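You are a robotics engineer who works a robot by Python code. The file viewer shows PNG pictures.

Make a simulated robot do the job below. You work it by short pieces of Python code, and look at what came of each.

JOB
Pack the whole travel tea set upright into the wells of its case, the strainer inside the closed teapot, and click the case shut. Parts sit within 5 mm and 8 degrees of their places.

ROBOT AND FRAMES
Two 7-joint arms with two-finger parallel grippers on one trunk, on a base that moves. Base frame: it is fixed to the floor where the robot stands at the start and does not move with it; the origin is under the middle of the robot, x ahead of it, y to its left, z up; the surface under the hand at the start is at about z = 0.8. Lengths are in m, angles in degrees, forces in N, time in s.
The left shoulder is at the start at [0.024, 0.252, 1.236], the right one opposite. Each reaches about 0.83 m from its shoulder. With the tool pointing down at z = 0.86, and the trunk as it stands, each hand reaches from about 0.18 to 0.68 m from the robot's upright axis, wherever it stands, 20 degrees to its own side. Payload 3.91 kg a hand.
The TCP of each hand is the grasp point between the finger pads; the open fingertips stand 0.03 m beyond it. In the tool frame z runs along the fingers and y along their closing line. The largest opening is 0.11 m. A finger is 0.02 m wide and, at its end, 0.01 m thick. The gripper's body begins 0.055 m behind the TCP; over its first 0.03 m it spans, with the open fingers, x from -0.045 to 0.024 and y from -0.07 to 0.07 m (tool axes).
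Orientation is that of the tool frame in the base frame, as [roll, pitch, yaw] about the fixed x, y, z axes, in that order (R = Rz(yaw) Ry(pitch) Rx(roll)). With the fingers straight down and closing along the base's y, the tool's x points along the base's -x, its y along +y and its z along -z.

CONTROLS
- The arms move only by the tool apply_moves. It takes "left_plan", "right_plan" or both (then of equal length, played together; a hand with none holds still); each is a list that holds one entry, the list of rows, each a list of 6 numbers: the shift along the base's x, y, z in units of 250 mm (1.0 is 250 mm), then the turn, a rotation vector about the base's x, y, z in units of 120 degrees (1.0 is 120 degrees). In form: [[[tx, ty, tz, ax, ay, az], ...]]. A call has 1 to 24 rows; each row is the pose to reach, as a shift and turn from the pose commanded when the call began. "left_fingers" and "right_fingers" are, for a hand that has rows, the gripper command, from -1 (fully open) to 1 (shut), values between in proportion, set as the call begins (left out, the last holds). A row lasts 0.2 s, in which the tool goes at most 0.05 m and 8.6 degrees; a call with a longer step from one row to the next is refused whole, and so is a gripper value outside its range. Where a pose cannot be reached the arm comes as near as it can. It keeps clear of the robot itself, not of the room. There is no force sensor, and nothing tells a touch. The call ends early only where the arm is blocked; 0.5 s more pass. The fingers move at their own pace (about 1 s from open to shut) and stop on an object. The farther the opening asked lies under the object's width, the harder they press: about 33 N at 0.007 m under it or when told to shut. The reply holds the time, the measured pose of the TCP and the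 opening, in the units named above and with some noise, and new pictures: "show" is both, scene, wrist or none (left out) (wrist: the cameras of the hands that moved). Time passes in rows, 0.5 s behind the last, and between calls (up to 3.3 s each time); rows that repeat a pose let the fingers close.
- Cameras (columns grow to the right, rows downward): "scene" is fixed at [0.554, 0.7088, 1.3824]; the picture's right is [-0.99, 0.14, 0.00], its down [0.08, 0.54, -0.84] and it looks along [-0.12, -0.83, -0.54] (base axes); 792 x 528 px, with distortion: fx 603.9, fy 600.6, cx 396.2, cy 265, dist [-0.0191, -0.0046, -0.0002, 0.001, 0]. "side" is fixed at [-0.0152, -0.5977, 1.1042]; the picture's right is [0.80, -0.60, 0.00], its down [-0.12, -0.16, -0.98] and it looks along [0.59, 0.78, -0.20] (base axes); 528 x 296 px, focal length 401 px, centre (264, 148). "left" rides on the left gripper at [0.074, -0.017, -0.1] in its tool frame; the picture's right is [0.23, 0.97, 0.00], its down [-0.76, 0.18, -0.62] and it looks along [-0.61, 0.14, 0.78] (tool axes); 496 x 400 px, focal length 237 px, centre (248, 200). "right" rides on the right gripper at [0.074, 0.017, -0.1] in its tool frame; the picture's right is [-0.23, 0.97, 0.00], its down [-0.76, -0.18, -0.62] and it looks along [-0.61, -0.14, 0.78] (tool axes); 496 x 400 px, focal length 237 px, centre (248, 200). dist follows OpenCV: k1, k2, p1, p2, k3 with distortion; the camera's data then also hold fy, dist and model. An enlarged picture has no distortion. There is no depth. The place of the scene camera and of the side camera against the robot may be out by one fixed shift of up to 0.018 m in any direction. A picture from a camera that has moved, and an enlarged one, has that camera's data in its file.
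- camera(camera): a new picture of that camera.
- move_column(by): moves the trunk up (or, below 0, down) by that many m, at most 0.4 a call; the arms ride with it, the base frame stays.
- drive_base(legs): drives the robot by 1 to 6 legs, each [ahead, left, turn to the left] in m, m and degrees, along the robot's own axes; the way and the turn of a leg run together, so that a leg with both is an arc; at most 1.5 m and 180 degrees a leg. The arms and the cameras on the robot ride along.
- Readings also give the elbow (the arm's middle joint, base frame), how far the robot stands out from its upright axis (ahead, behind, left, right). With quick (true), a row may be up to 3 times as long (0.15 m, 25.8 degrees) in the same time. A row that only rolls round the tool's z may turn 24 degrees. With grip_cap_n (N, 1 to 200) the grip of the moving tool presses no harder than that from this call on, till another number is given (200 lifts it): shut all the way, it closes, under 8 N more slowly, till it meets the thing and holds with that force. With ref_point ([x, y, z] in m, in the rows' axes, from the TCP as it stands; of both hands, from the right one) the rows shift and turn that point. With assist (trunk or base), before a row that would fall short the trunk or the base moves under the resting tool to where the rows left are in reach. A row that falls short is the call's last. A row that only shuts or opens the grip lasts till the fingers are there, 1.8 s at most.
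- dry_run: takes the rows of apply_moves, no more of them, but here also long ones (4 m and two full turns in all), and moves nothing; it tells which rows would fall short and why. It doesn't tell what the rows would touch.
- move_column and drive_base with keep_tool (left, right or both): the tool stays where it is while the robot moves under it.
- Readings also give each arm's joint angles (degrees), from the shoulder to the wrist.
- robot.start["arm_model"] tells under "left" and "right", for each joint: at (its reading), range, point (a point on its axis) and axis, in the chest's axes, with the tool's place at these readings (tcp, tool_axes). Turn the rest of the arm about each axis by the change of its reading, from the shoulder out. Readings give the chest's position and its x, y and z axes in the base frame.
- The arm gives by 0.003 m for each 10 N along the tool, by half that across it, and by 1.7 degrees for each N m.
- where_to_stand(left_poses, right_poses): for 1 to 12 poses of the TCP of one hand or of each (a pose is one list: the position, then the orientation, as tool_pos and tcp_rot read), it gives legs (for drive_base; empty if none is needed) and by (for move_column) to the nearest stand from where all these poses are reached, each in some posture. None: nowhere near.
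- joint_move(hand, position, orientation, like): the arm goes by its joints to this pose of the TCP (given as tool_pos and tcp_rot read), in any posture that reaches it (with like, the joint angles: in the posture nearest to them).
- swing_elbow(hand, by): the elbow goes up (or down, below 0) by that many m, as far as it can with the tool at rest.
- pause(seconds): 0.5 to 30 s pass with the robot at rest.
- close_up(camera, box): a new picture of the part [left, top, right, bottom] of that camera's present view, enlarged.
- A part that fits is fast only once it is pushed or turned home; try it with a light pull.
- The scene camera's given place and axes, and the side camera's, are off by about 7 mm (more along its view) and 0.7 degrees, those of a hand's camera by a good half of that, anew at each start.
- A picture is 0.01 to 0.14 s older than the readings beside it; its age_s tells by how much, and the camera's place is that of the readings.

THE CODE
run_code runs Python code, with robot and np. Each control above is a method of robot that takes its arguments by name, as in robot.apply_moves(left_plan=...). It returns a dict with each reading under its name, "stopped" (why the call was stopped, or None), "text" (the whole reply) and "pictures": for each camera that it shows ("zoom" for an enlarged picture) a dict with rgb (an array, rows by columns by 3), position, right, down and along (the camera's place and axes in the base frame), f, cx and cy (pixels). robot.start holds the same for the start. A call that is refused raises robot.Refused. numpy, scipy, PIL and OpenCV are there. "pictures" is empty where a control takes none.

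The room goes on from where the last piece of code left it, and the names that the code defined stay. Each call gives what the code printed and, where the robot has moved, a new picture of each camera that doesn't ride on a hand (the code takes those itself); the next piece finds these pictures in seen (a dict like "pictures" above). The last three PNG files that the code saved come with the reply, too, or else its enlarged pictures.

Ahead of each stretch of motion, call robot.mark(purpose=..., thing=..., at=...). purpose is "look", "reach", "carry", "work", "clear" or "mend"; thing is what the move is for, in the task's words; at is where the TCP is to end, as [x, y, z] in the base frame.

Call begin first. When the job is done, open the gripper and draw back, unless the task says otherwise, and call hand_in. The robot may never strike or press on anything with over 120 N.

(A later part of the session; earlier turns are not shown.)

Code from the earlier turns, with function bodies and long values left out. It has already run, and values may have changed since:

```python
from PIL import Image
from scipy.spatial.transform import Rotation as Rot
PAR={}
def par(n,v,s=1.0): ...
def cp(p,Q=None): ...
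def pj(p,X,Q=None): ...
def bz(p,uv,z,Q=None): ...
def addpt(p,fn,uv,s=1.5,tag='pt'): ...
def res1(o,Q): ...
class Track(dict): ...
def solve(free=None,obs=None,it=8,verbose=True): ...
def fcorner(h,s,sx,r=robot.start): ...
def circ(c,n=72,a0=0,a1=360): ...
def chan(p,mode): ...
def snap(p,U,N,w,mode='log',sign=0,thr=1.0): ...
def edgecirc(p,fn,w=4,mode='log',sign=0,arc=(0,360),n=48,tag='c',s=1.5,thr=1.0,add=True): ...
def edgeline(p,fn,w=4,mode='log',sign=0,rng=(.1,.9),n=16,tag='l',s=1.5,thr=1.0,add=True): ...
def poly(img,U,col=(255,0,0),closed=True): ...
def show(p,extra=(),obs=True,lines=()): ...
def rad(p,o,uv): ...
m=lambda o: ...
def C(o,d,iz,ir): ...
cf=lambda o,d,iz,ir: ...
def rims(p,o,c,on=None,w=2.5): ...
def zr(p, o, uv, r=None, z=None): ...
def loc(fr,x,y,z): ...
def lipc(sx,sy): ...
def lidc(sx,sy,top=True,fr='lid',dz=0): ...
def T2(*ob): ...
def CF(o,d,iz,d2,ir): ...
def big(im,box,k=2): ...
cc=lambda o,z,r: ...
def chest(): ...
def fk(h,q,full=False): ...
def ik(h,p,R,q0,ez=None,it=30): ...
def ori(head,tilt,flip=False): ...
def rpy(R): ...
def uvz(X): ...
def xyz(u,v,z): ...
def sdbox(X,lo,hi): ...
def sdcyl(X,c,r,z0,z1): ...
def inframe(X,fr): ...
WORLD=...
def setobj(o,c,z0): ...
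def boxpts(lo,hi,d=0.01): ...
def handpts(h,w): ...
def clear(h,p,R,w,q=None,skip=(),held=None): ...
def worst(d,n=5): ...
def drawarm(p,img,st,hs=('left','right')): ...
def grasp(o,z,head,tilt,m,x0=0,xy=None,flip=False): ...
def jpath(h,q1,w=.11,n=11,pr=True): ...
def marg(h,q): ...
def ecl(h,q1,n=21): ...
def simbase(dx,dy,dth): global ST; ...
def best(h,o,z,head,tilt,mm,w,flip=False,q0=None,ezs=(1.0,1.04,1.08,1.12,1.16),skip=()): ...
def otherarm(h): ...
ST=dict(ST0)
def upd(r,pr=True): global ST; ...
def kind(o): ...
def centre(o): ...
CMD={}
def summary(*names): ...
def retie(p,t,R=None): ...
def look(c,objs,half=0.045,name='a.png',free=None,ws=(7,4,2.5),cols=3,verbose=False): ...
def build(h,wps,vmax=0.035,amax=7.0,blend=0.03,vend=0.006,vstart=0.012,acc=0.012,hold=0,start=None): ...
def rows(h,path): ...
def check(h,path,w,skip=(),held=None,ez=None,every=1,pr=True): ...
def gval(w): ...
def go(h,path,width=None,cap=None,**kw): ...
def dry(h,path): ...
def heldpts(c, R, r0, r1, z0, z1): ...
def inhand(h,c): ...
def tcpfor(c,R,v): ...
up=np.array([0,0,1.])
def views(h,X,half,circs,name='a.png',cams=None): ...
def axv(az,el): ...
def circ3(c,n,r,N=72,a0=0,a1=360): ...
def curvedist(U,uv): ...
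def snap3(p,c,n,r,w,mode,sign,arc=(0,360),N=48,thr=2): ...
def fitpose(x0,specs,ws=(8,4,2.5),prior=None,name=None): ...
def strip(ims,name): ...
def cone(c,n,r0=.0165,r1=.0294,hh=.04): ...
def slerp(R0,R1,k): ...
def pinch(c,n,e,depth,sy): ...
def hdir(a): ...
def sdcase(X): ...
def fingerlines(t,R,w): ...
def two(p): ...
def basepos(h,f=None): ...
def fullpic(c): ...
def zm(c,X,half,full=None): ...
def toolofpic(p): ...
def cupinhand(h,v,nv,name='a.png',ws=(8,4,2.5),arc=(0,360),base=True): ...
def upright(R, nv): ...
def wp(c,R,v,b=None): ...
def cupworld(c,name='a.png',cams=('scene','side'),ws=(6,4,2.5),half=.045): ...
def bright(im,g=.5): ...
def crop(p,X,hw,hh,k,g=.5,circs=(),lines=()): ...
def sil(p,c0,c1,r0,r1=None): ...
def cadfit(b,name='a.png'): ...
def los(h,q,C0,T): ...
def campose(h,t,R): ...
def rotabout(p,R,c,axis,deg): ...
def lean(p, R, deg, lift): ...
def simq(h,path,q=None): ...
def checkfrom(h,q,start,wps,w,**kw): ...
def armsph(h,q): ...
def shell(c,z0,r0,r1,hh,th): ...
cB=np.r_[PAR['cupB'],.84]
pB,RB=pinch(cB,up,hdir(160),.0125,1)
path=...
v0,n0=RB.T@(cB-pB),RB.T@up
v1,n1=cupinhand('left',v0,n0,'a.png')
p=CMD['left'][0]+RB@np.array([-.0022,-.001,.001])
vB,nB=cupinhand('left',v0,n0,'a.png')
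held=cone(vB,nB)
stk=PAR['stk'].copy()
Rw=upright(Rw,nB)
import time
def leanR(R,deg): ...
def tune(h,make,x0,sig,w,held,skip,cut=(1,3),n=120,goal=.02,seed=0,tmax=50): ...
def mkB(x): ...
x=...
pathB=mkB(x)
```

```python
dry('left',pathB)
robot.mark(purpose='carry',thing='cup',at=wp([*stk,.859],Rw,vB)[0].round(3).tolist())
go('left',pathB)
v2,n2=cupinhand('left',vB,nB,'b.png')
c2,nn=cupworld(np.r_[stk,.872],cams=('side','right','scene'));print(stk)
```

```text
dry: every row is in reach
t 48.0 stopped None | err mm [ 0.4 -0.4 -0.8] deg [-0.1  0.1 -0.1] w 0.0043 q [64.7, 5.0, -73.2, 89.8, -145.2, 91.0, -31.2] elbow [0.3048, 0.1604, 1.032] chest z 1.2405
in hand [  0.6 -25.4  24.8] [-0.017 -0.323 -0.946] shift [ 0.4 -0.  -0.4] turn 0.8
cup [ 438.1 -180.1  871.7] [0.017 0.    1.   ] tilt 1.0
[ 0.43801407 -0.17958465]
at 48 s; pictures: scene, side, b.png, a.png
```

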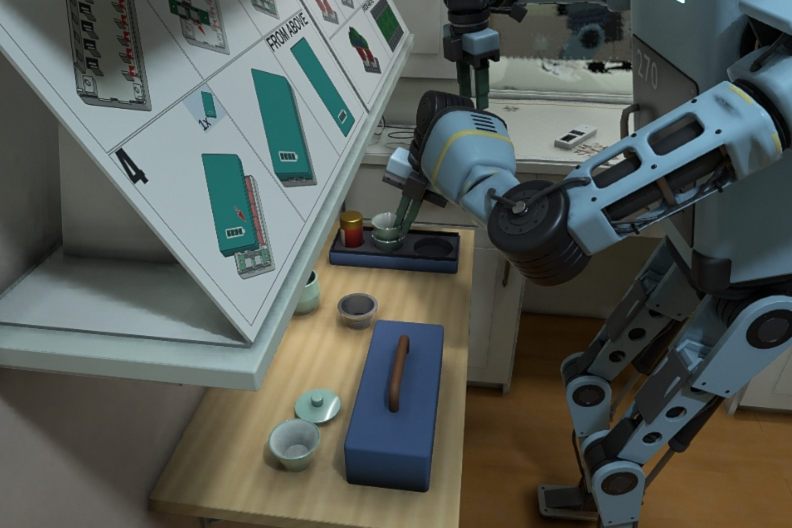

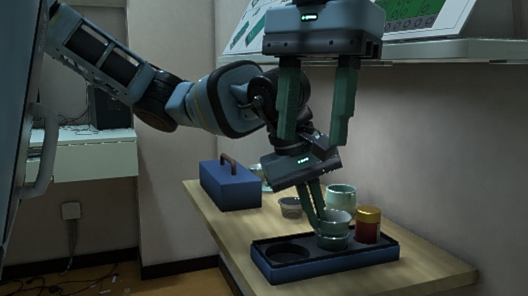

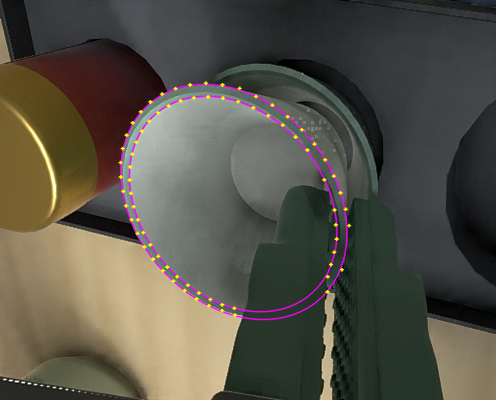

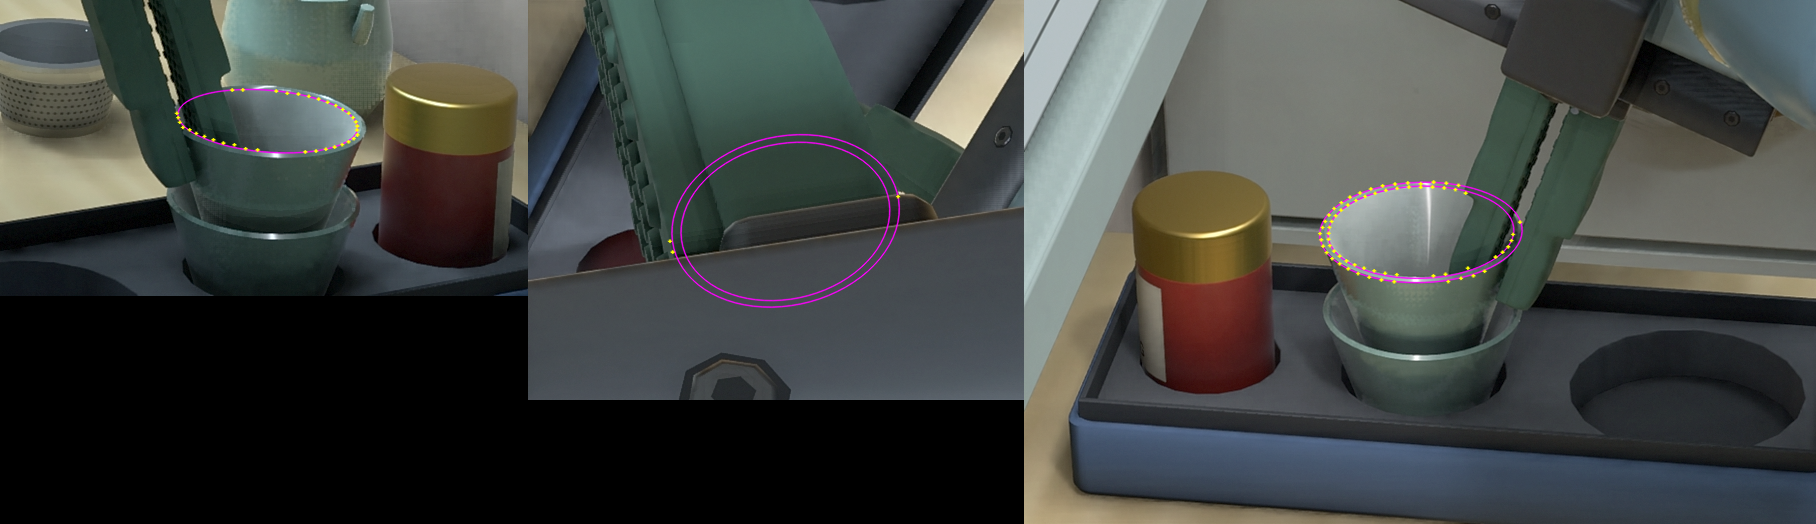

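```python
d=np.r_[stk,.8612]-c2;d[:2]*=.5;p=CMD['left'][0]+d
robot.mark(purpose='carry',thing='cup',at=p.round(3).tolist())
go('left',[(CMD['left'][0]+d*k,Rw) for k in(.45,.8,1)])
out=p-Rw[:,2]*.028
robot.mark(purpose='clear',thing='cup',at=out.round(3).tolist())
go('left',[(p,Rw)]*2+build('left',[(out,Rw)],vstart=.008,vend=.012),width=.016)
c2,nn=cupworld(np.r_[stk,.854])
```

```text
t 49.0 stopped None | err mm [-0.5 -1.6  1.3] deg [-0.1  0.1 -0.1] w 0.0043 q [64.1, 5.0, -73.8, 88.8, -145.7, 89.6, -31.4] elbow [0.3065, 0.1623, 1.0319] chest z 1.2405
t 51.1 stopped None | err mm [ 0.3  0.5 -1. ] deg [-0.1  0.1 -0.1] w 0.0165 q [66.1, 6.2, -74.0, 93.3, -143.2, 92.9, -29.0] elbow [0.3129, 0.1648, 1.0415] chest z 1.2412
cup [ 437.6 -182.4  855.7] [0.013 0.02  1.   ] tilt 1.4
at 51 s; pictures: scene, side, a.png
```

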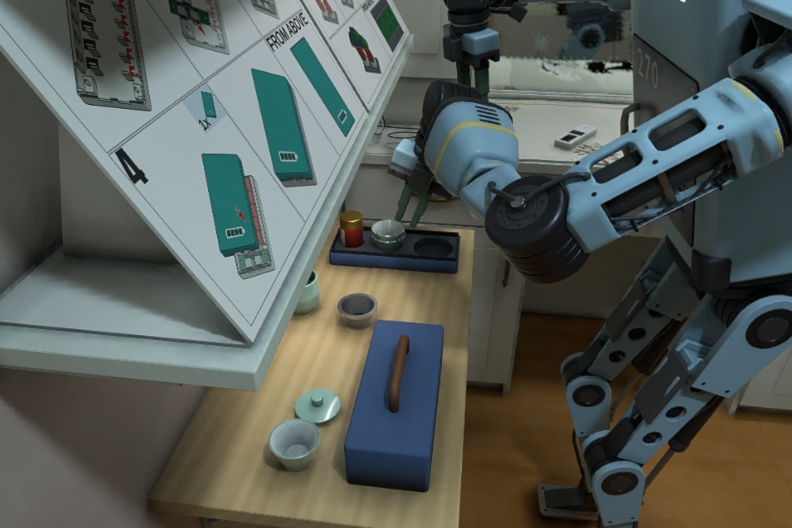

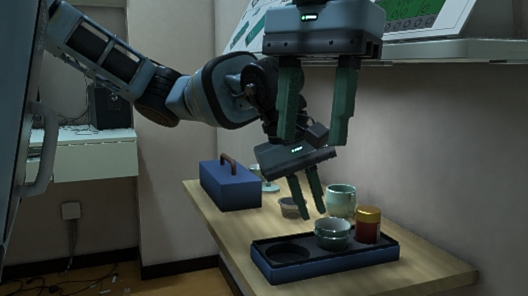

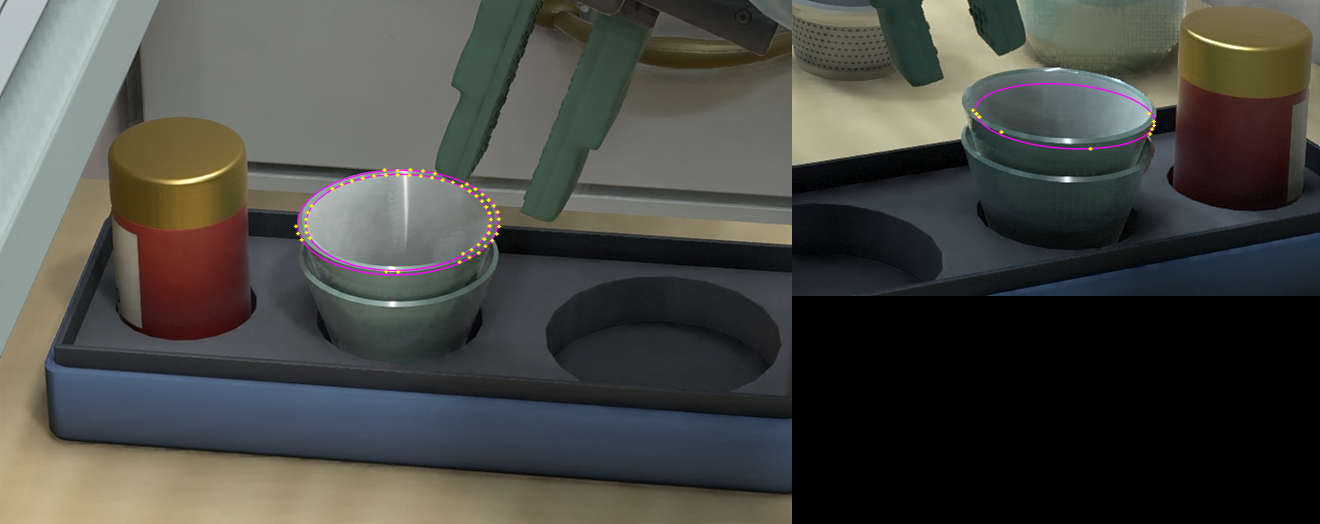

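```python
cB2,nB2=cupworld(np.r_[stk,.8585])
f=fullpic('left');p=zm('left',np.r_[stk,.85],.045,f)
ps=zm('side',np.r_[stk,.85],.03);pc=zm('scene',np.r_[stk,.85],.03)
strip([crop(ps,np.r_[stk,.845],130,110,3,.6,[[*stk,.8458,.0294],[*cB2,.0294]]),crop(pc,np.r_[stk,.845],130,130,3,.6,[[*stk,.8458,.0294],[*cB2,.0294]])],'b.png')
Image.fromarray(bright(p['rgb'],.7)).save('c.png')
```

```text
cup [ 438.  -179.1  857.9] [0.005 0.008 1.   ] tilt 0.5
at 51 s; pictures: a.png, b.png, c.png
```

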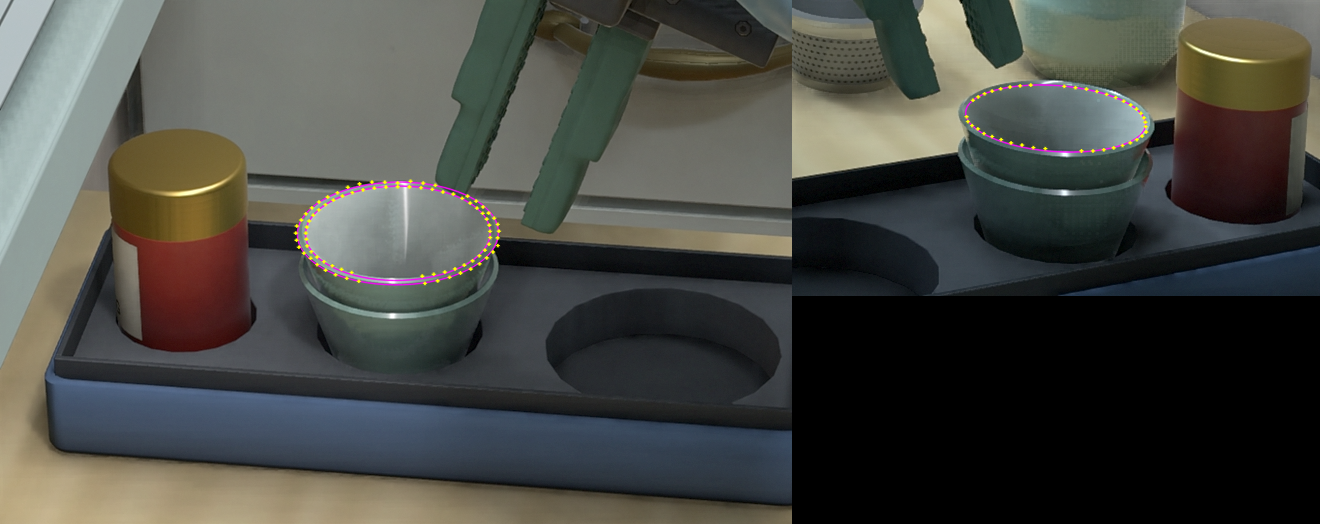

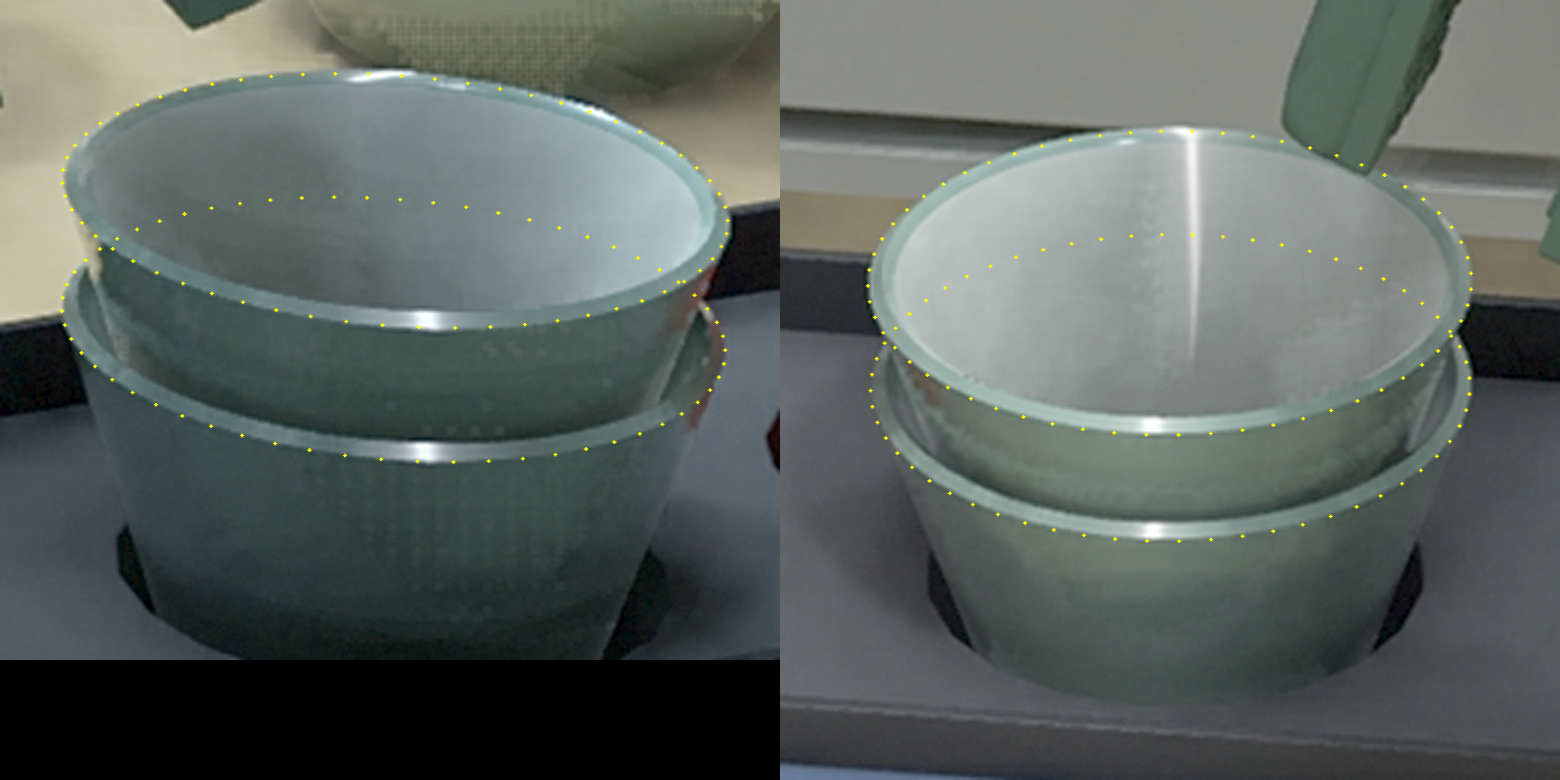

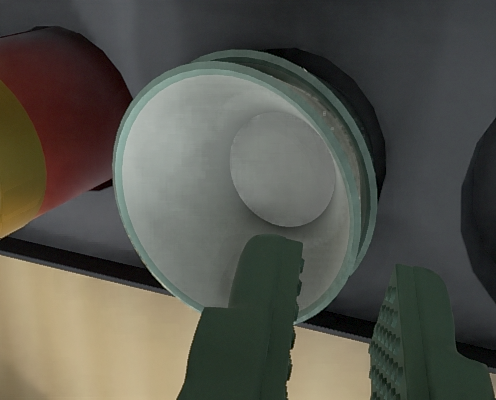

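```python
WORLD['cupA']=lambda X:sdcyl(X,stk,.0294,.806,.858)
cC=np.r_[PAR['cupC'],.84]
for psi in(100,115,130,140):
    p,R=pinch(cC,up,hdir(psi),.013,1);q,e=ik('left',p,R,[50,45,-40,82,-125,72,-100],1.04,60);print(psi,q.round(0),round(e,4),worst(clear('left',p,R,.02,q,[('fing','table'),('fing','cupC')]),4))
pC2,RC2=pinch(cC,up,hdir(125),.013,1)
Rcur=CMD['left'][1]
def mkC(x):
    a=lean(pC2,RC2,x[8],x[9])
    return build('left',[(xyz(*x[0:3]),leanR(slerp(Rcur,RC2,.3),x[3]),.05),(xyz(*x[4:7]),leanR(slerp(Rcur,RC2,.8),x[7]),.04),(a[0],a[1],.008),(pC2,RC2)],vmax=.042,amax=8,vend=.004,acc=.012)
x=tune('left',mkC,[.43,.15,.94,15,.46,.38,.935,25,20,.028],[.015,.015,.008,4]*2+[3,.002],.02,None,[('fing','table')],cut=(1,2),n=250,goal=.018)
pathC=mkC(x);D=check('left',pathC,.02)
```

```text
100 [  54.   33.  -16.   56. -128.   90. -166.] 0.0 arm/shelf 23, fing/lid 34, arm/poster 47, body/lid 48
115 [  50.   39.  -24.   65. -121.   83. -144.] 0.0 fing/lid 20, arm/shelf 23, body/lid 40, cam/handle 40
130 [  47.   42.  -27.   73. -122.   78. -123.] 0.0 fing/lid 4, arm/shelf 24, body/lid 31, cam/handle 36
140 [  46.   44.  -29.   77. -124.   76. -110.] 0.0 fing/lid -1, body/lid 23, arm/shelf 26, cam/handle 36
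tuned 250 [0.453, 0.149, 0.896, 10.078, 0.477, 0.312, 0.92, 22.181, 8.2, 0.026]
17 rows; margin 21; end q [  70.   54.  -72.   71.  -95.   60. -123.] elbow [0.273 0.422 1.124] 
   fing/cupC 4@13, fing/lid 9@16, body/handle 15@10, arm/shelf 17@13, fing/cupA 18@0, fing/table 22@16, fing/handle 28@8
at 51 s; pictures: none, as the robot has not moved
```

```python
pC2,RC2=pinch(cC,up,hdir(120),.013,1)
x[2]=.902;x[8]=12;x[9]=.028
pathC=mkC(x);D=check('left',pathC,.02)
qC=simq('left',pathC);keep=ST['left_joint angles'];keepC=CMD['left'];ST['left_joint angles']=qC;CMD['left']=(pC2,RC2)
vK,nK=vB.copy(),nB.copy();held=cone(vK,nK);wc=WORLD.pop('cupC')
stk2=cB2[:2].copy()
def mkC2(x): return build('left',[wp([*PAR['cupC'],.849],RC2,vK,.005),wp(xyz(*x[0:3]),leanR(slerp(RC2,Rw,x[8]),x[3]),vK,.025),wp(xyz(*x[4:7]),leanR(slerp(RC2,Rw,x[9]),x[7]),vK,.04),wp([stk2[0]+.004,stk2[1]+.035,.910],leanR(Rw,3),vK,.018),wp([*stk2,.905],Rw,vK,.006),wp([*stk2,.884],Rw,vK)],vmax=.035,amax=7,vstart=.006,acc=.008,vend=.006)
x2=tune('left',mkC2,[.545,.36,.875,20,.53,.17,.895,18,.3,.9],[.008,.012,.005,4]*2+[.15,.15],.005,held,[('held','table'),('held','cupA'),('fing','cupA')],n=250,goal=.018)
D=check('left',mkC2(x2)[:-2],.005,held=held,skip=[('held','table')])
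ST['left_joint angles']=keep;CMD['left']=keepC;WORLD['cupC']=wc
```

```text
18 rows; margin 21; end q [  70.   53.  -72.   68.  -93.   61. -131.] elbow [0.277 0.418 1.124] 
   fing/cupC 4@14, fing/lid 12@7, body/handle 15@10, fing/cupA 19@0, arm/shelf 20@14, fing/table 22@17, fing/handle 28@8
tuned 250 [0.548, 0.358, 0.871, 17.203, 0.537, 0.18, 0.899, 13.688, -0.209, 0.971]
20 rows; margin 23; end q [  72.    7.  -78.   92. -138.   91.  -26.] elbow [0.33  0.165 1.069] 
   held/cupA 2@19, body/handle 12@8, arm/shelf 14@1, fing/lid 17@0, held/plid 18@3, held/pot 20@12, held/cad 22@19
at 51 s; pictures: none, as the robot has not moved
```

```python
dry('left',pathC)
robot.mark(purpose='reach',thing='cup',at=pC2.round(3).tolist())
go('left',pathC,width=.02)
v0,n0=RC2.T@(cC-pC2),RC2.T@up
v1,n1=cupinhand('left',v0,n0,'a.png')
print(worst(clear('left',*CMD['left'],.02,ST['left_joint angles']),4))
```

```text
dry: every row is in reach
t 55.0 stopped None | err mm [-1.   0.3  1.2] deg [-0.1 -0.2  0.1] w 0.0204 q [69.2, 53.4, -70.0, 69.1, -94.0, 61.5, -129.9] elbow [0.2729, 0.4198, 1.1236] chest z 1.2411
in hand [ -3.2 -25.4  27.7] [-0.    -0.305 -0.952] shift [-3.2  0.6  2.4] turn 0.1
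fing/cupC 7, fing/lid 14, fing/table 22, arm/shelf 22
at 55 s; pictures: scene, side, a.png
```

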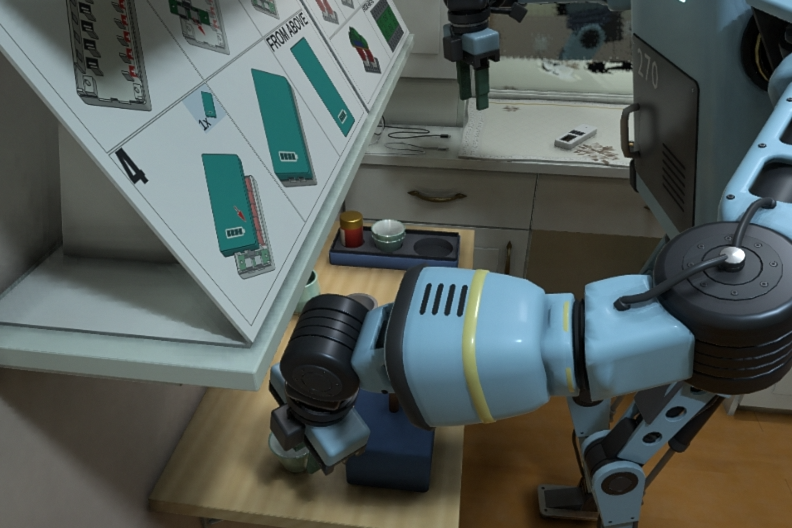

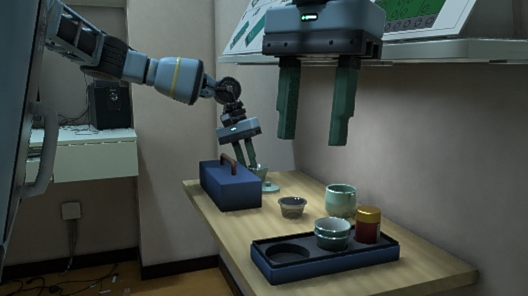

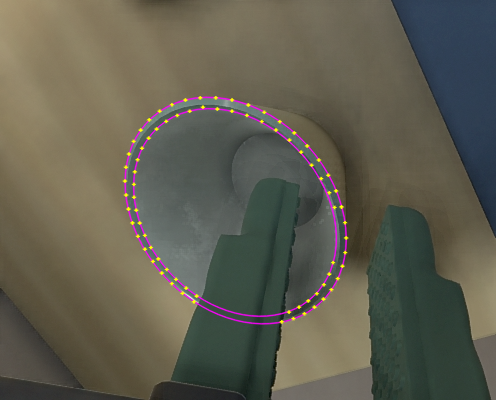

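```python
p=CMD['left'][0]+RC2@np.array([-.0028,.0002,.002])
go('left',[(p,RC2)]*3,width=0,cap=20)
vK,nK=cupinhand('left',v0,n0,'b.png')
held=cone(vK,nK);WORLD.pop('cupC')
_,Rw=pinch(np.zeros(3),up,hdir(155),.0125,1);Rw=upright(Rw,nK)
cK=p+RC2@vK
def mkC2(x): return build('left',[wp(cK+up*.009,RC2,vK,.005),wp(xyz(*x[0:3]),leanR(slerp(RC2,Rw,x[8]),x[3]),vK,.025),wp(xyz(*x[4:7]),leanR(slerp(RC2,Rw,x[9]),x[7]),vK,.04),wp([stk2[0]+.004,stk2[1]+.035,.912],leanR(Rw,3),vK,.016),wp([*stk2,.908],Rw,vK,.006),wp([*stk2,.884],Rw,vK)],vmax=.035,amax=7,vstart=.006,acc=.008,vend=.006)
x2[8]=0
x2=tune('left',mkC2,x2,[.006,.01,.004,3]*2+[.1,.1],.005,held,[('held','table'),('held','cupA'),('fing','cupA')],n=150,goal=.018)
pathK=mkC2(x2)
D=check('left',pathK[:-3],.005,held=held,skip=[('held','table')])
print([(np.round((uvz(p+R@vK))*1000)).tolist() for p,R in pathK])
```

```text
t 56.0 stopped None | err mm [-0.3 -0.6  1.7] deg [-0.2 -0.1 -0.1] w 0.0043 q [69.2, 52.7, -69.9, 67.5, -93.6, 61.6, -131.4] elbow [0.2739, 0.416, 1.1216] chest z 1.2411
in hand [  0.2 -25.1  24.4] [ 0.006 -0.307 -0.952] shift [ 0.2  0.9 -0.9] turn 0.4
tuned 150 [0.553, 0.355, 0.867, 17.62, 0.549, 0.207, 0.9, 17.098, -0.042, 0.908]
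19 rows; margin 23; end q [  71.    8.  -76.   94. -138.   92.  -27.] elbow [0.328 0.172 1.064] 
   held/cupA 11@18, body/lid 15@4, body/handle 16@7, arm/shelf 17@9, held/plid 17@3, held/pot 18@11, fing/lid 19@0
[[516.0, 402.0, 844.0], [520.0, 397.0, 850.0], [529.0, 386.0, 854.0], [541.0, 370.0, 860.0], [551.0, 350.0, 868.0], [553.0, 321.0, 874.0], [552.0, 292.0, 881.0], [552.0, 263.0, 887.0], [550.0, 234.0, 893.0], [546.0, 205.0, 898.0], [537.0, 174.0, 901.0], [526.0, 143.0, 903.0], [514.0, 113.0, 905.0], [503.0, 82.0, 906.0], [491.0, 51.0, 908.0], [480.0, 20.0, 910.0], [470.0, -6.0, 911.0], [466.0, -29.0, 911.0], [469.0, -48.0, 909.0], [470.0, -55.0, 900.0], [470.0, -55.0, 890.0], [470.0, -55.0, 884.0]]
at 56 s; pictures: scene, side, b.png
```

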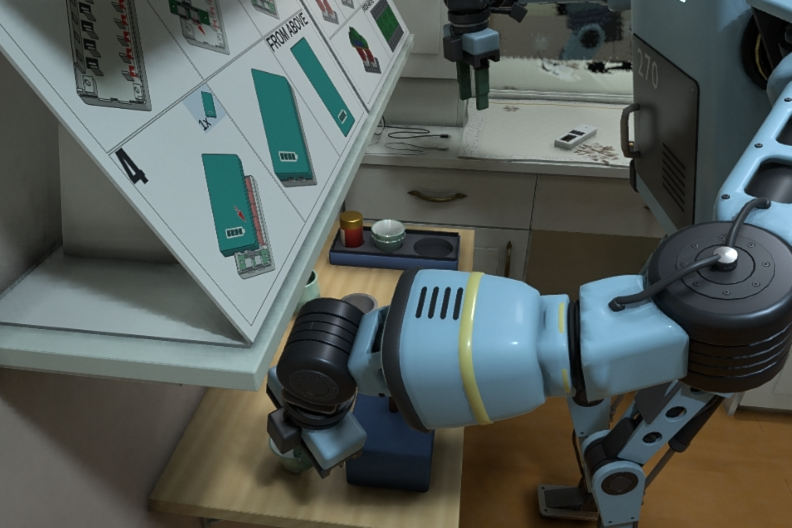

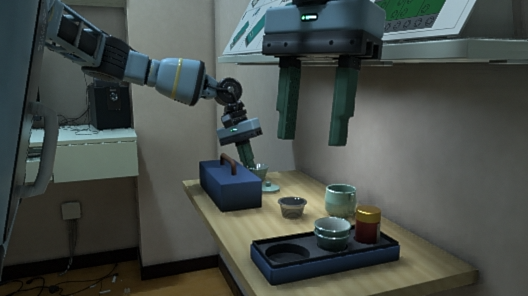

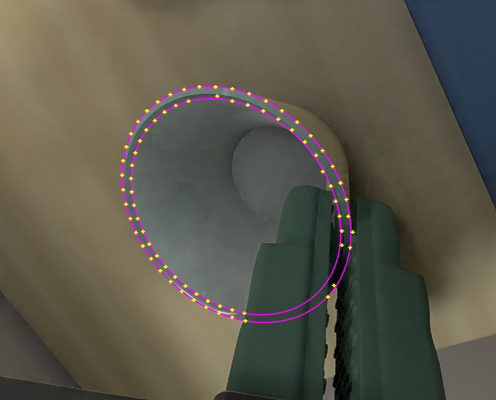

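```python
D=check('left',pathK[:-3],.005,held=held,skip=[('held','table')],ez=1.125)
if D['arm','shelf'][0]>.006:
    robot.mark(purpose='carry',thing='cup',at=wp([*stk2,.872],Rw,vK)[0].round(3).tolist())
    go('left',pathK)
    c2,nn=cupworld(np.r_[stk2,.884]);print(stk2)
```

```text
19 rows; margin 28; end q [  84.    9.  -90.   94. -127.   82.  -18.] elbow [0.358 0.176 1.125] 
   held/cupA 11@18, body/lid 15@4, body/handle 16@7, arm/shelf 17@9, held/plid 17@3, held/pot 18@11, fing/lid 19@0
t 60.7 stopped None | err mm [-0.1 -0.3 -0.6] deg [-0.1 -0.1 -0.3] w 0.0044 q [69.0, 6.6, -76.8, 91.2, -140.1, 89.1, -28.0] elbow [0.3201, 0.1667, 1.0538] chest z 1.2409
cup [ 437.9 -178.4  883.4] [ 0.014 -0.001  1.   ] tilt 0.8
[ 0.43803317 -0.17913158]
at 61 s; pictures: scene, side, a.png
```

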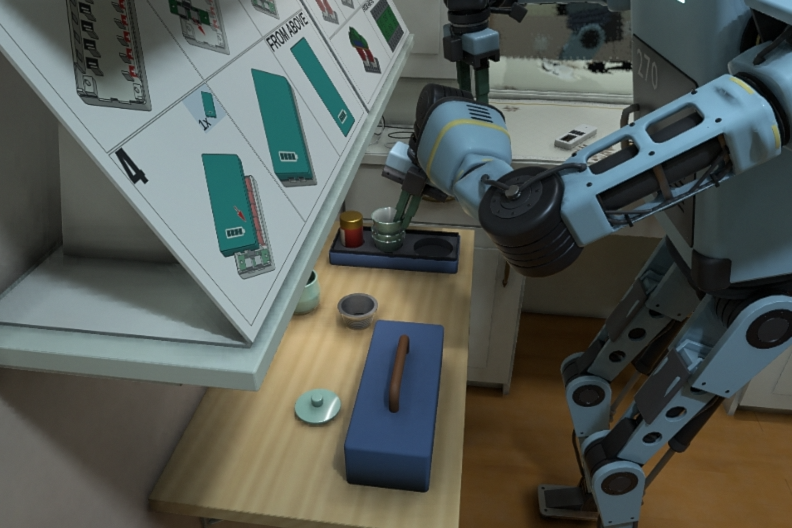

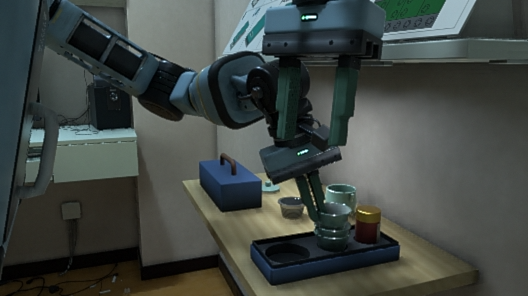

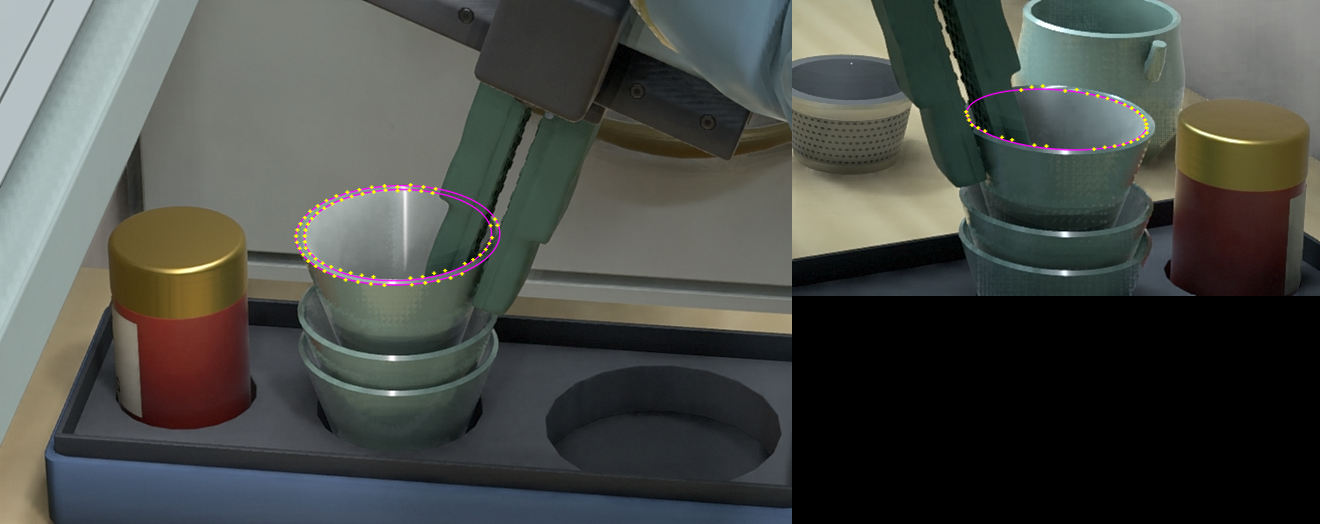

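```python
d=np.r_[.4378,-.1795,.8735]-c2;d[:2]*=.5;p=CMD['left'][0]+d
robot.mark(purpose='carry',thing='cup',at=p.round(3).tolist())
go('left',[(CMD['left'][0]+d*k,Rw) for k in(.45,.8,1)])
out=p-Rw[:,2]*.028
robot.mark(purpose='clear',thing='cup',at=out.round(3).tolist())
go('left',[(p,Rw)]*2+build('left',[(out,Rw)],vstart=.008,vend=.012),width=.016)
c3,nn=cupworld(np.r_[stk2,.870]);print(PAR['w2'])
```

```text
t 61.7 stopped None | err mm [-0.3 -0.4  0.1] deg [-0.1 -0.1 -0.3] w 0.0044 q [68.4, 6.4, -77.3, 90.2, -140.6, 88.0, -28.0] elbow [0.3207, 0.1664, 1.0521] chest z 1.2409
t 63.4 stopped None | err mm [-0.5  0.1 -0.5] deg [-0.2 -0.  -0.3] w 0.0165 q [69.9, 7.0, -76.3, 94.3, -139.0, 91.7, -26.5] elbow [0.3258, 0.1682, 1.0576] chest z 1.2409
cup [ 438.  -179.2  869.9] [0.004 0.007 1.   ] tilt 0.4
[ 0.43745509 -0.18141229]
at 63 s; pictures: scene, side, a.png
```

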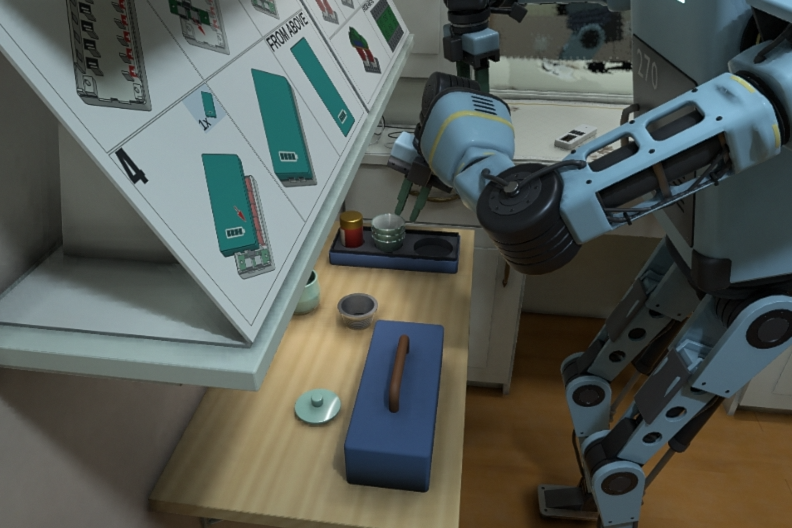

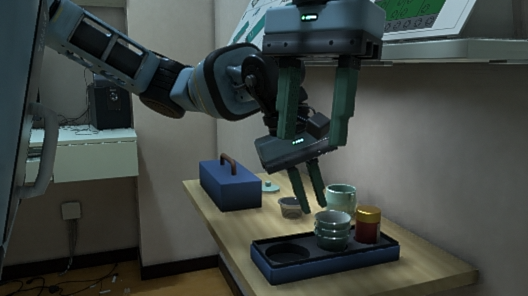

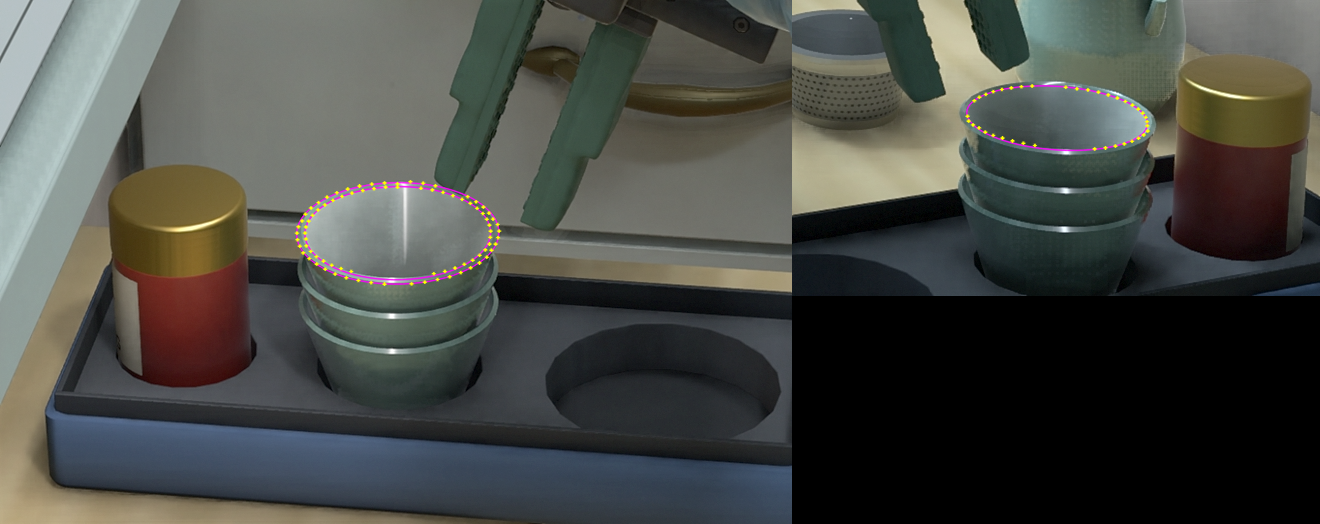

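```python
WORLD['cupA']=lambda X:sdcyl(X,stk,.0294,.806,.870)
sp=np.array([.5896,-.0898]);spd=(sp-np.array([.5955,-.0546]));print(np.degrees(np.arctan2(spd[1],spd[0])))
WORLD['spout']=lambda X:sdcyl(X,PAR['pot']+spd,.0045,.838,.855)
for head in(-38,-45):
    p,R=grasp('pot',.831,head,28,.006,flip=True);q,e=ik('left',p,R,[65,10,-60,70,-135,60,10],1.05,60);print(head,q.round(0),round(e,4),worst(clear('left',p,R,.085,q,[('fing','table')]),5))
for head in(-45,-55,-61,-68):
  for zc,mm in[(.837,.006),(.837,.003)]:
    p,R=grasp('w1',zc,head,28,mm,flip=True);q,e=ik('left',p,R,[70,10,-80,100,-135,80,30],1.06,60);print(head,mm,q.round(0),round(e,4),worst(clear('left',p,R,.068,q,[('fing','table')]),2),'|',worst(clear('left',p,R,.075,q,[('fing','table')]),2))
```

```text
-99.51510503925977
-38 [  66.   19.  -65.   71. -135.   61.   19.] 0.0 fing/pot 8, fing/spout 10, arm/shelf 24, cam/wall 30, body/pot 41
-45 [  66.   20.  -64.   70. -131.   60.    9.] 0.0 fing/pot 8, fing/spout 13, arm/shelf 23, cam/wall 28, fing/wall 41
-45 0.006 [  71.   15.  -94.  105. -148.   72.   61.] 0.0 fing/case -1, fing/cupA 27 | fing/case -1, fing/cupA 27
-45 0.003 [  71.   15.  -94.  106. -147.   73.   61.] 0.0 fing/case -1, fing/cupA 28 | fing/case -1, fing/cupA 28
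-55 0.006 [  71.   17.  -92.  105. -144.   67.   49.] 0.0 fing/case 1, fing/cupA 19 | fing/case -1, fing/cupA 19
-55 0.003 [  71.   18.  -92.  106. -144.   68.   49.] 0.0 fing/case 2, fing/cupA 21 | fing/case -1, fing/cupA 20
-61 0.006 [  71.   18.  -91.  105. -141.   65.   41.] 0.0 fing/case 3, fing/cupA 15 | fing/case 0, fing/cupA 14
-61 0.003 [  70.   19.  -91.  105. -141.   65.   41.] 0.0 fing/case 2, fing/cupA 17 | fing/case 1, fing/cupA 16
-68 0.006 [  70.   19.  -90.  104. -137.   62.   31.] 0.0 fing/case 0, fing/cupA 11 | fing/case -1, fing/cupA 9
-68 0.003 [  70.   20.  -90.  104. -137.   63.   31.] 0.0 fing/case 1, fing/cupA 12 | fing/case -0, fing/cupA 11
at 63 s; pictures: none, as the robot has not moved
```

```python
pP,RP=grasp('pot',.831,-42,28,.006,flip=True);Rcur=CMD['left'][1]
def mkP(x):
    return build('left',[(xyz(*x[0:3]),leanR(slerp(Rcur,RP,x[3]),x[4]),.04),(pP-hdir(-42)*x[5]+up*x[6],leanR(RP,x[7]),.02),(pP,RP)],vmax=.035,amax=8,vend=.005,acc=.01)
x=tune('left',mkP,[.45,.08,.915,.6,8,.05,.025,5],[.012,.012,.008,.1,3,.008,.005,3],.086,None,[('fing','table'),('fing','pot'),('fing','spout')],cut=(1,0),n=150,goal=.022)
pathP=mkP(x);D=check('left',pathP,.086)
```

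```text
tuned 150 [0.504, 0.055, 0.885, 0.348, 11.351, 0.001, 0.002, 9.767]
15 rows; margin 18; end q [  59.   16.  -51.   71. -141.   66.    7.] elbow [0.3   0.229 1.022] 
   fing/pot -14@8, fing/spout 11@11, fing/table 21@14, fing/cupA 22@2, arm/shelf 22@2, fing/case 22@2, fing/cad 27@1
at 63 s; pictures: none, as the robot has not moved
```

```python
x=[.455,.07,.908,.65,8,.055,.026,6]
pathP=mkP(x);D=check('left',pathP,.088);D2=check('left',pathP[:6],.03);dry('left',pathP)
if D['fing','pot'][0]>.006 and D['arm','shelf'][0]>.012:
    robot.mark(purpose='reach',thing='teapot',at=pP.round(3).tolist())
    go('left',pathP,width=.088)
    def potinhand(v,nv,name='a.png',ws=(10,5,2.5)):
        f=fullpic('left');t,R=toolofpic(f);c=t+R@v;n=R@nv;p=zm('left',c-n*.015,.055,f)
        c2,n2=fitpose((c,n),[(p,0,.0278,'lum',1,(0,360)),(p,0,.0309,'lum',-1,(0,360))],ws=ws,prior=[.003]*3+[.1]*2,name=name)
        v2,nv2=R.T@(c2-t),R.T@n2;print('in hand',(v2*1000).round(1),nv2.round(3),'shift',((v2-v)*1000).round(1),'turn %.1f'%np.degrees(np.arccos(min(1,nv@nv2))));return v2,nv2
    v0,n0=RP.T@(np.r_[PAR['pot'],.856]-pP),RP.T@up
    v1,n1=potinhand(v0,n0)
```

```text
15 rows; margin 18; end q [  59.   16.  -51.   71. -141.   66.    7.] elbow [0.3   0.229 1.022] 
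   fing/pot 10@14, fing/spout 13@14, fing/table 21@14, arm/shelf 25@9, fing/str 27@10, cam/wall 29@14, fing/cupA 30@1
6 rows; margin 19; end q [  58.   23.  -63.  106. -145.   81.   -2.] elbow [0.291 0.271 1.019] 
   fing/cupA 18@1, cam/shelf 34@5, arm/shelf 34@1, fing/case 45@2, arm/poster 49@0, fing/cad 53@1, body/shelf 58@2
dry: every row is in reach
t 66.8 stopped None | err mm [0.2 0.7 0.9] deg [-0.   0.   0.1] w 0.0876 q [58.7, 15.3, -50.2, 70.5, -141.0, 66.1, 6.4] elbow [0.2996, 0.2293, 1.0212] chest z 1.2412
in hand [11.2 -1.6  3.3] [ 0.351 -0.076 -0.933] shift [-0.5 -1.6  1.4] turn 8.6
at 67 s; pictures: scene, side, a.png
```

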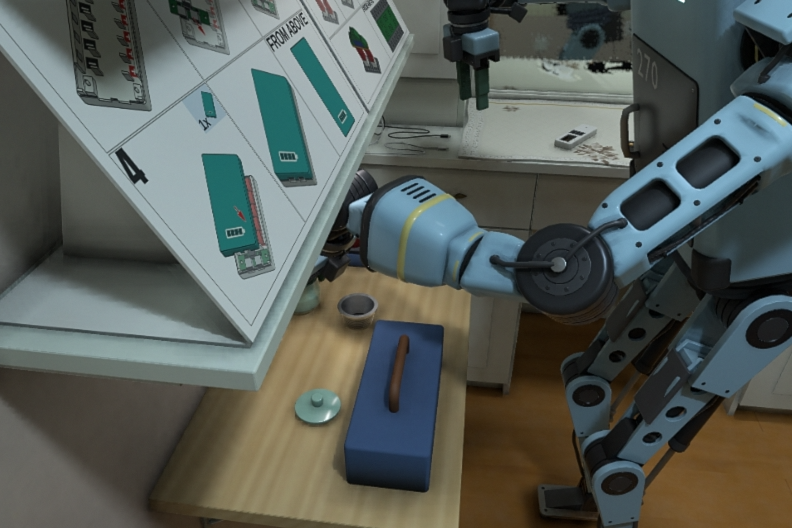

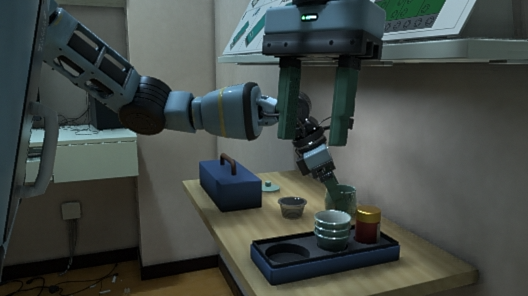

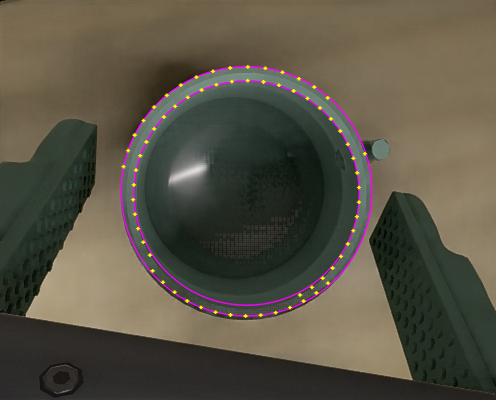

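```python
p=CMD['left'][0]+RP@np.array([0,-.0013,.0007])
go('left',[(p,RP)]*4,width=0,cap=25)
print(ST['left_width'])
def potworld(c,name='a.png',cams=('side','scene'),ws=(6,4,2.5),half=.05,prior=.1):
    sp=[]
    for k in cams:
        q=zm(k,c-up*.015,half);sp+=[(q,0,.0278,'lum',1,(0,360)),(q,0,.0309,'lum',-1,(0,360))]
    c2,n2=fitpose((c,up),sp,ws=ws,prior=[.004]*3+[prior]*2,name=name);print('pot',(c2*1000).round(1),n2.round(3),'tilt %.1f'%np.degrees(np.arccos(n2[2])));return c2,n2
if .064<ST['left_width']<.071:
    robot.mark(purpose='carry',thing='teapot',at=grasp('w1',.84,-58,28,.006,flip=True)[0].round(3).tolist())
    go('left',[(p+up*.004,RP),(p+up*.008,RP)])
    cP,nP=potworld(np.r_[PAR['pot'],.864],cams=('side','left'))
```

```text
t 68.1 stopped None | err mm [ 0.3 -0.8  1.8] deg [-0.   0.   0.1] w 0.0643 q [58.8, 15.3, -50.2, 70.2, -140.9, 66.0, 6.2] elbow [0.298, 0.2289, 1.0226] chest z 1.2413
0.0643
t 68.9 stopped None | err mm [ 0.5  1.4 -0.5] deg [-0.   0.   0.1] w 0.064 q [59.1, 15.7, -50.0, 71.1, -140.6, 66.9, 6.4] elbow [0.3041, 0.2317, 1.0198] chest z 1.2412
pot [595.8 -53.1 862.7] [-0.001  0.003  1.   ] tilt 0.2
at 69 s; pictures: scene, side, a.png
```

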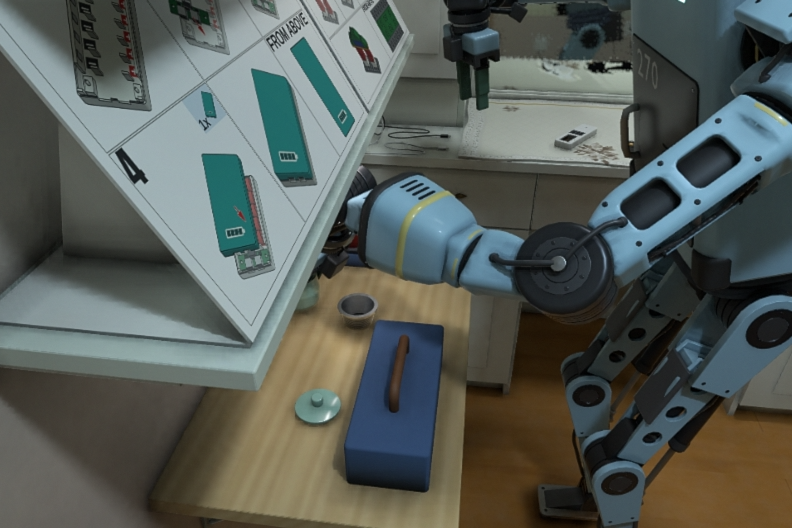

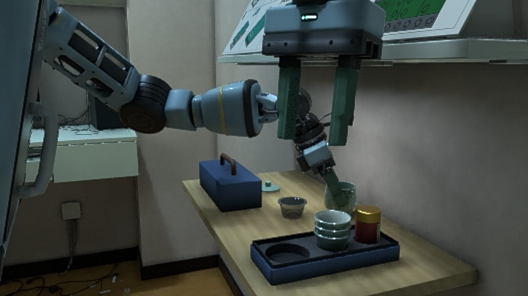

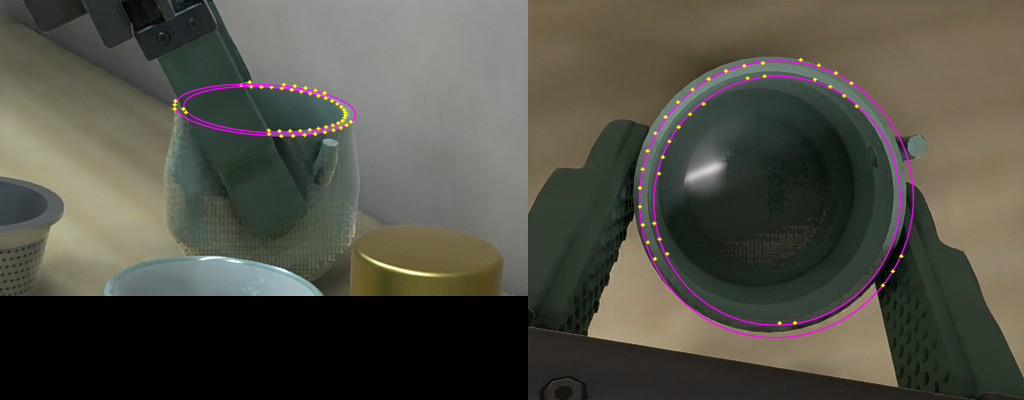

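```python
WORLD.pop('pot',None);WORLD.pop('spout',None)
nPt=RP.T@up
f=fullpic('left');t,R=toolofpic(f);q=zm('left',t+R@v0-up*.015,.055,f)
c2,n2=fitpose((t+R@(v0+[0,0,.0007]),up),[(q,0,.0278,'lum',1,(0,360)),(q,0,.0309,'lum',-1,(0,360))],ws=(8,4,2.5),prior=[.002]*3+[.002]*2,name='a.png')
vP=R.T@(c2-t);print((vP*1000).round(1),(v0*1000).round(1))
prof=[(0,.026),(.01,.0325),(.031,.0342),(.045,.0325),(.056,.031)]
held=np.vstack([circ3(vP-(.056-z)*nPt,nPt,r,30) for z,r in prof]+[vP+RP.T@np.r_[spd*1.1,-.004]])
w1=PAR['w1'].copy();Rw=ori(-58,28,True)
def mkPot(x): return build('left',[wp(xyz(*x[0:3]),RP,vP,.03),wp(xyz(*x[3:6]),slerp(RP,Rw,.7),vP,.03),wp([w1[0]+.002,w1[1]+.012,.899],Rw,vP,.01),wp([*w1,.891],Rw,vP,.004),wp([*w1,.882],Rw,vP)],vmax=.028,amax=7,vstart=.008,acc=.007,vend=.004)
x=tune('left',mkPot,[.52,.058,.874,.425,.035,.90],[.012,.008,.004]*2,.064,held,[('held','table'),('fing','table')],cut=(0,4),n=120,goal=.016)
pathPot=mkPot(x);D=check('left',pathPot[:-3],.064,held=held,skip=[('held','table')]);D=check('left',pathPot,.064,held=held,skip=[('held','table')]);dry('left',pathPot)
print([(np.round((uvz(p+R@vP))*1000)).tolist() for p,R in pathPot])
```

```text
[11.2 -0.1  2.7] [11.7  0.   1.9]
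tuned 120 [0.547, 0.077, 0.873, 0.418, 0.015, 0.914]
12 rows; margin 13; end q [  48.   14.  -62.  110. -151.   85.   23.] elbow [0.252 0.227 0.975] 
   held/case 11@11, held/str 15@3, held/cupA 16@10, arm/shelf 18@3, fing/cupA 25@11, fing/str 28@4, fing/table 30@0
15 rows; margin 11; end q [  47.   13.  -63.  107. -153.   83.   23.] elbow [0.247 0.218 0.971] 
   held/case 3@14, held/str 15@3, held/cupA 15@13, fing/case 16@14, fing/cupA 18@13, arm/shelf 18@3, fing/str 28@4
dry: every row is in reach
[[583.0, 105.0, 864.0], [572.0, 96.0, 867.0], [555.0, 83.0, 871.0], [532.0, 70.0, 878.0], [509.0, 58.0, 885.0], [485.0, 47.0, 893.0], [461.0, 36.0, 900.0], [437.0, 24.0, 907.0], [418.0, 8.0, 910.0], [405.0, -12.0, 907.0], [397.0, -30.0, 903.0], [391.0, -44.0, 899.0], [391.0, -54.0, 893.0], [391.0, -57.0, 886.0], [391.0, -57.0, 882.0]]
at 69 s; pictures: scene, side, a.png
```

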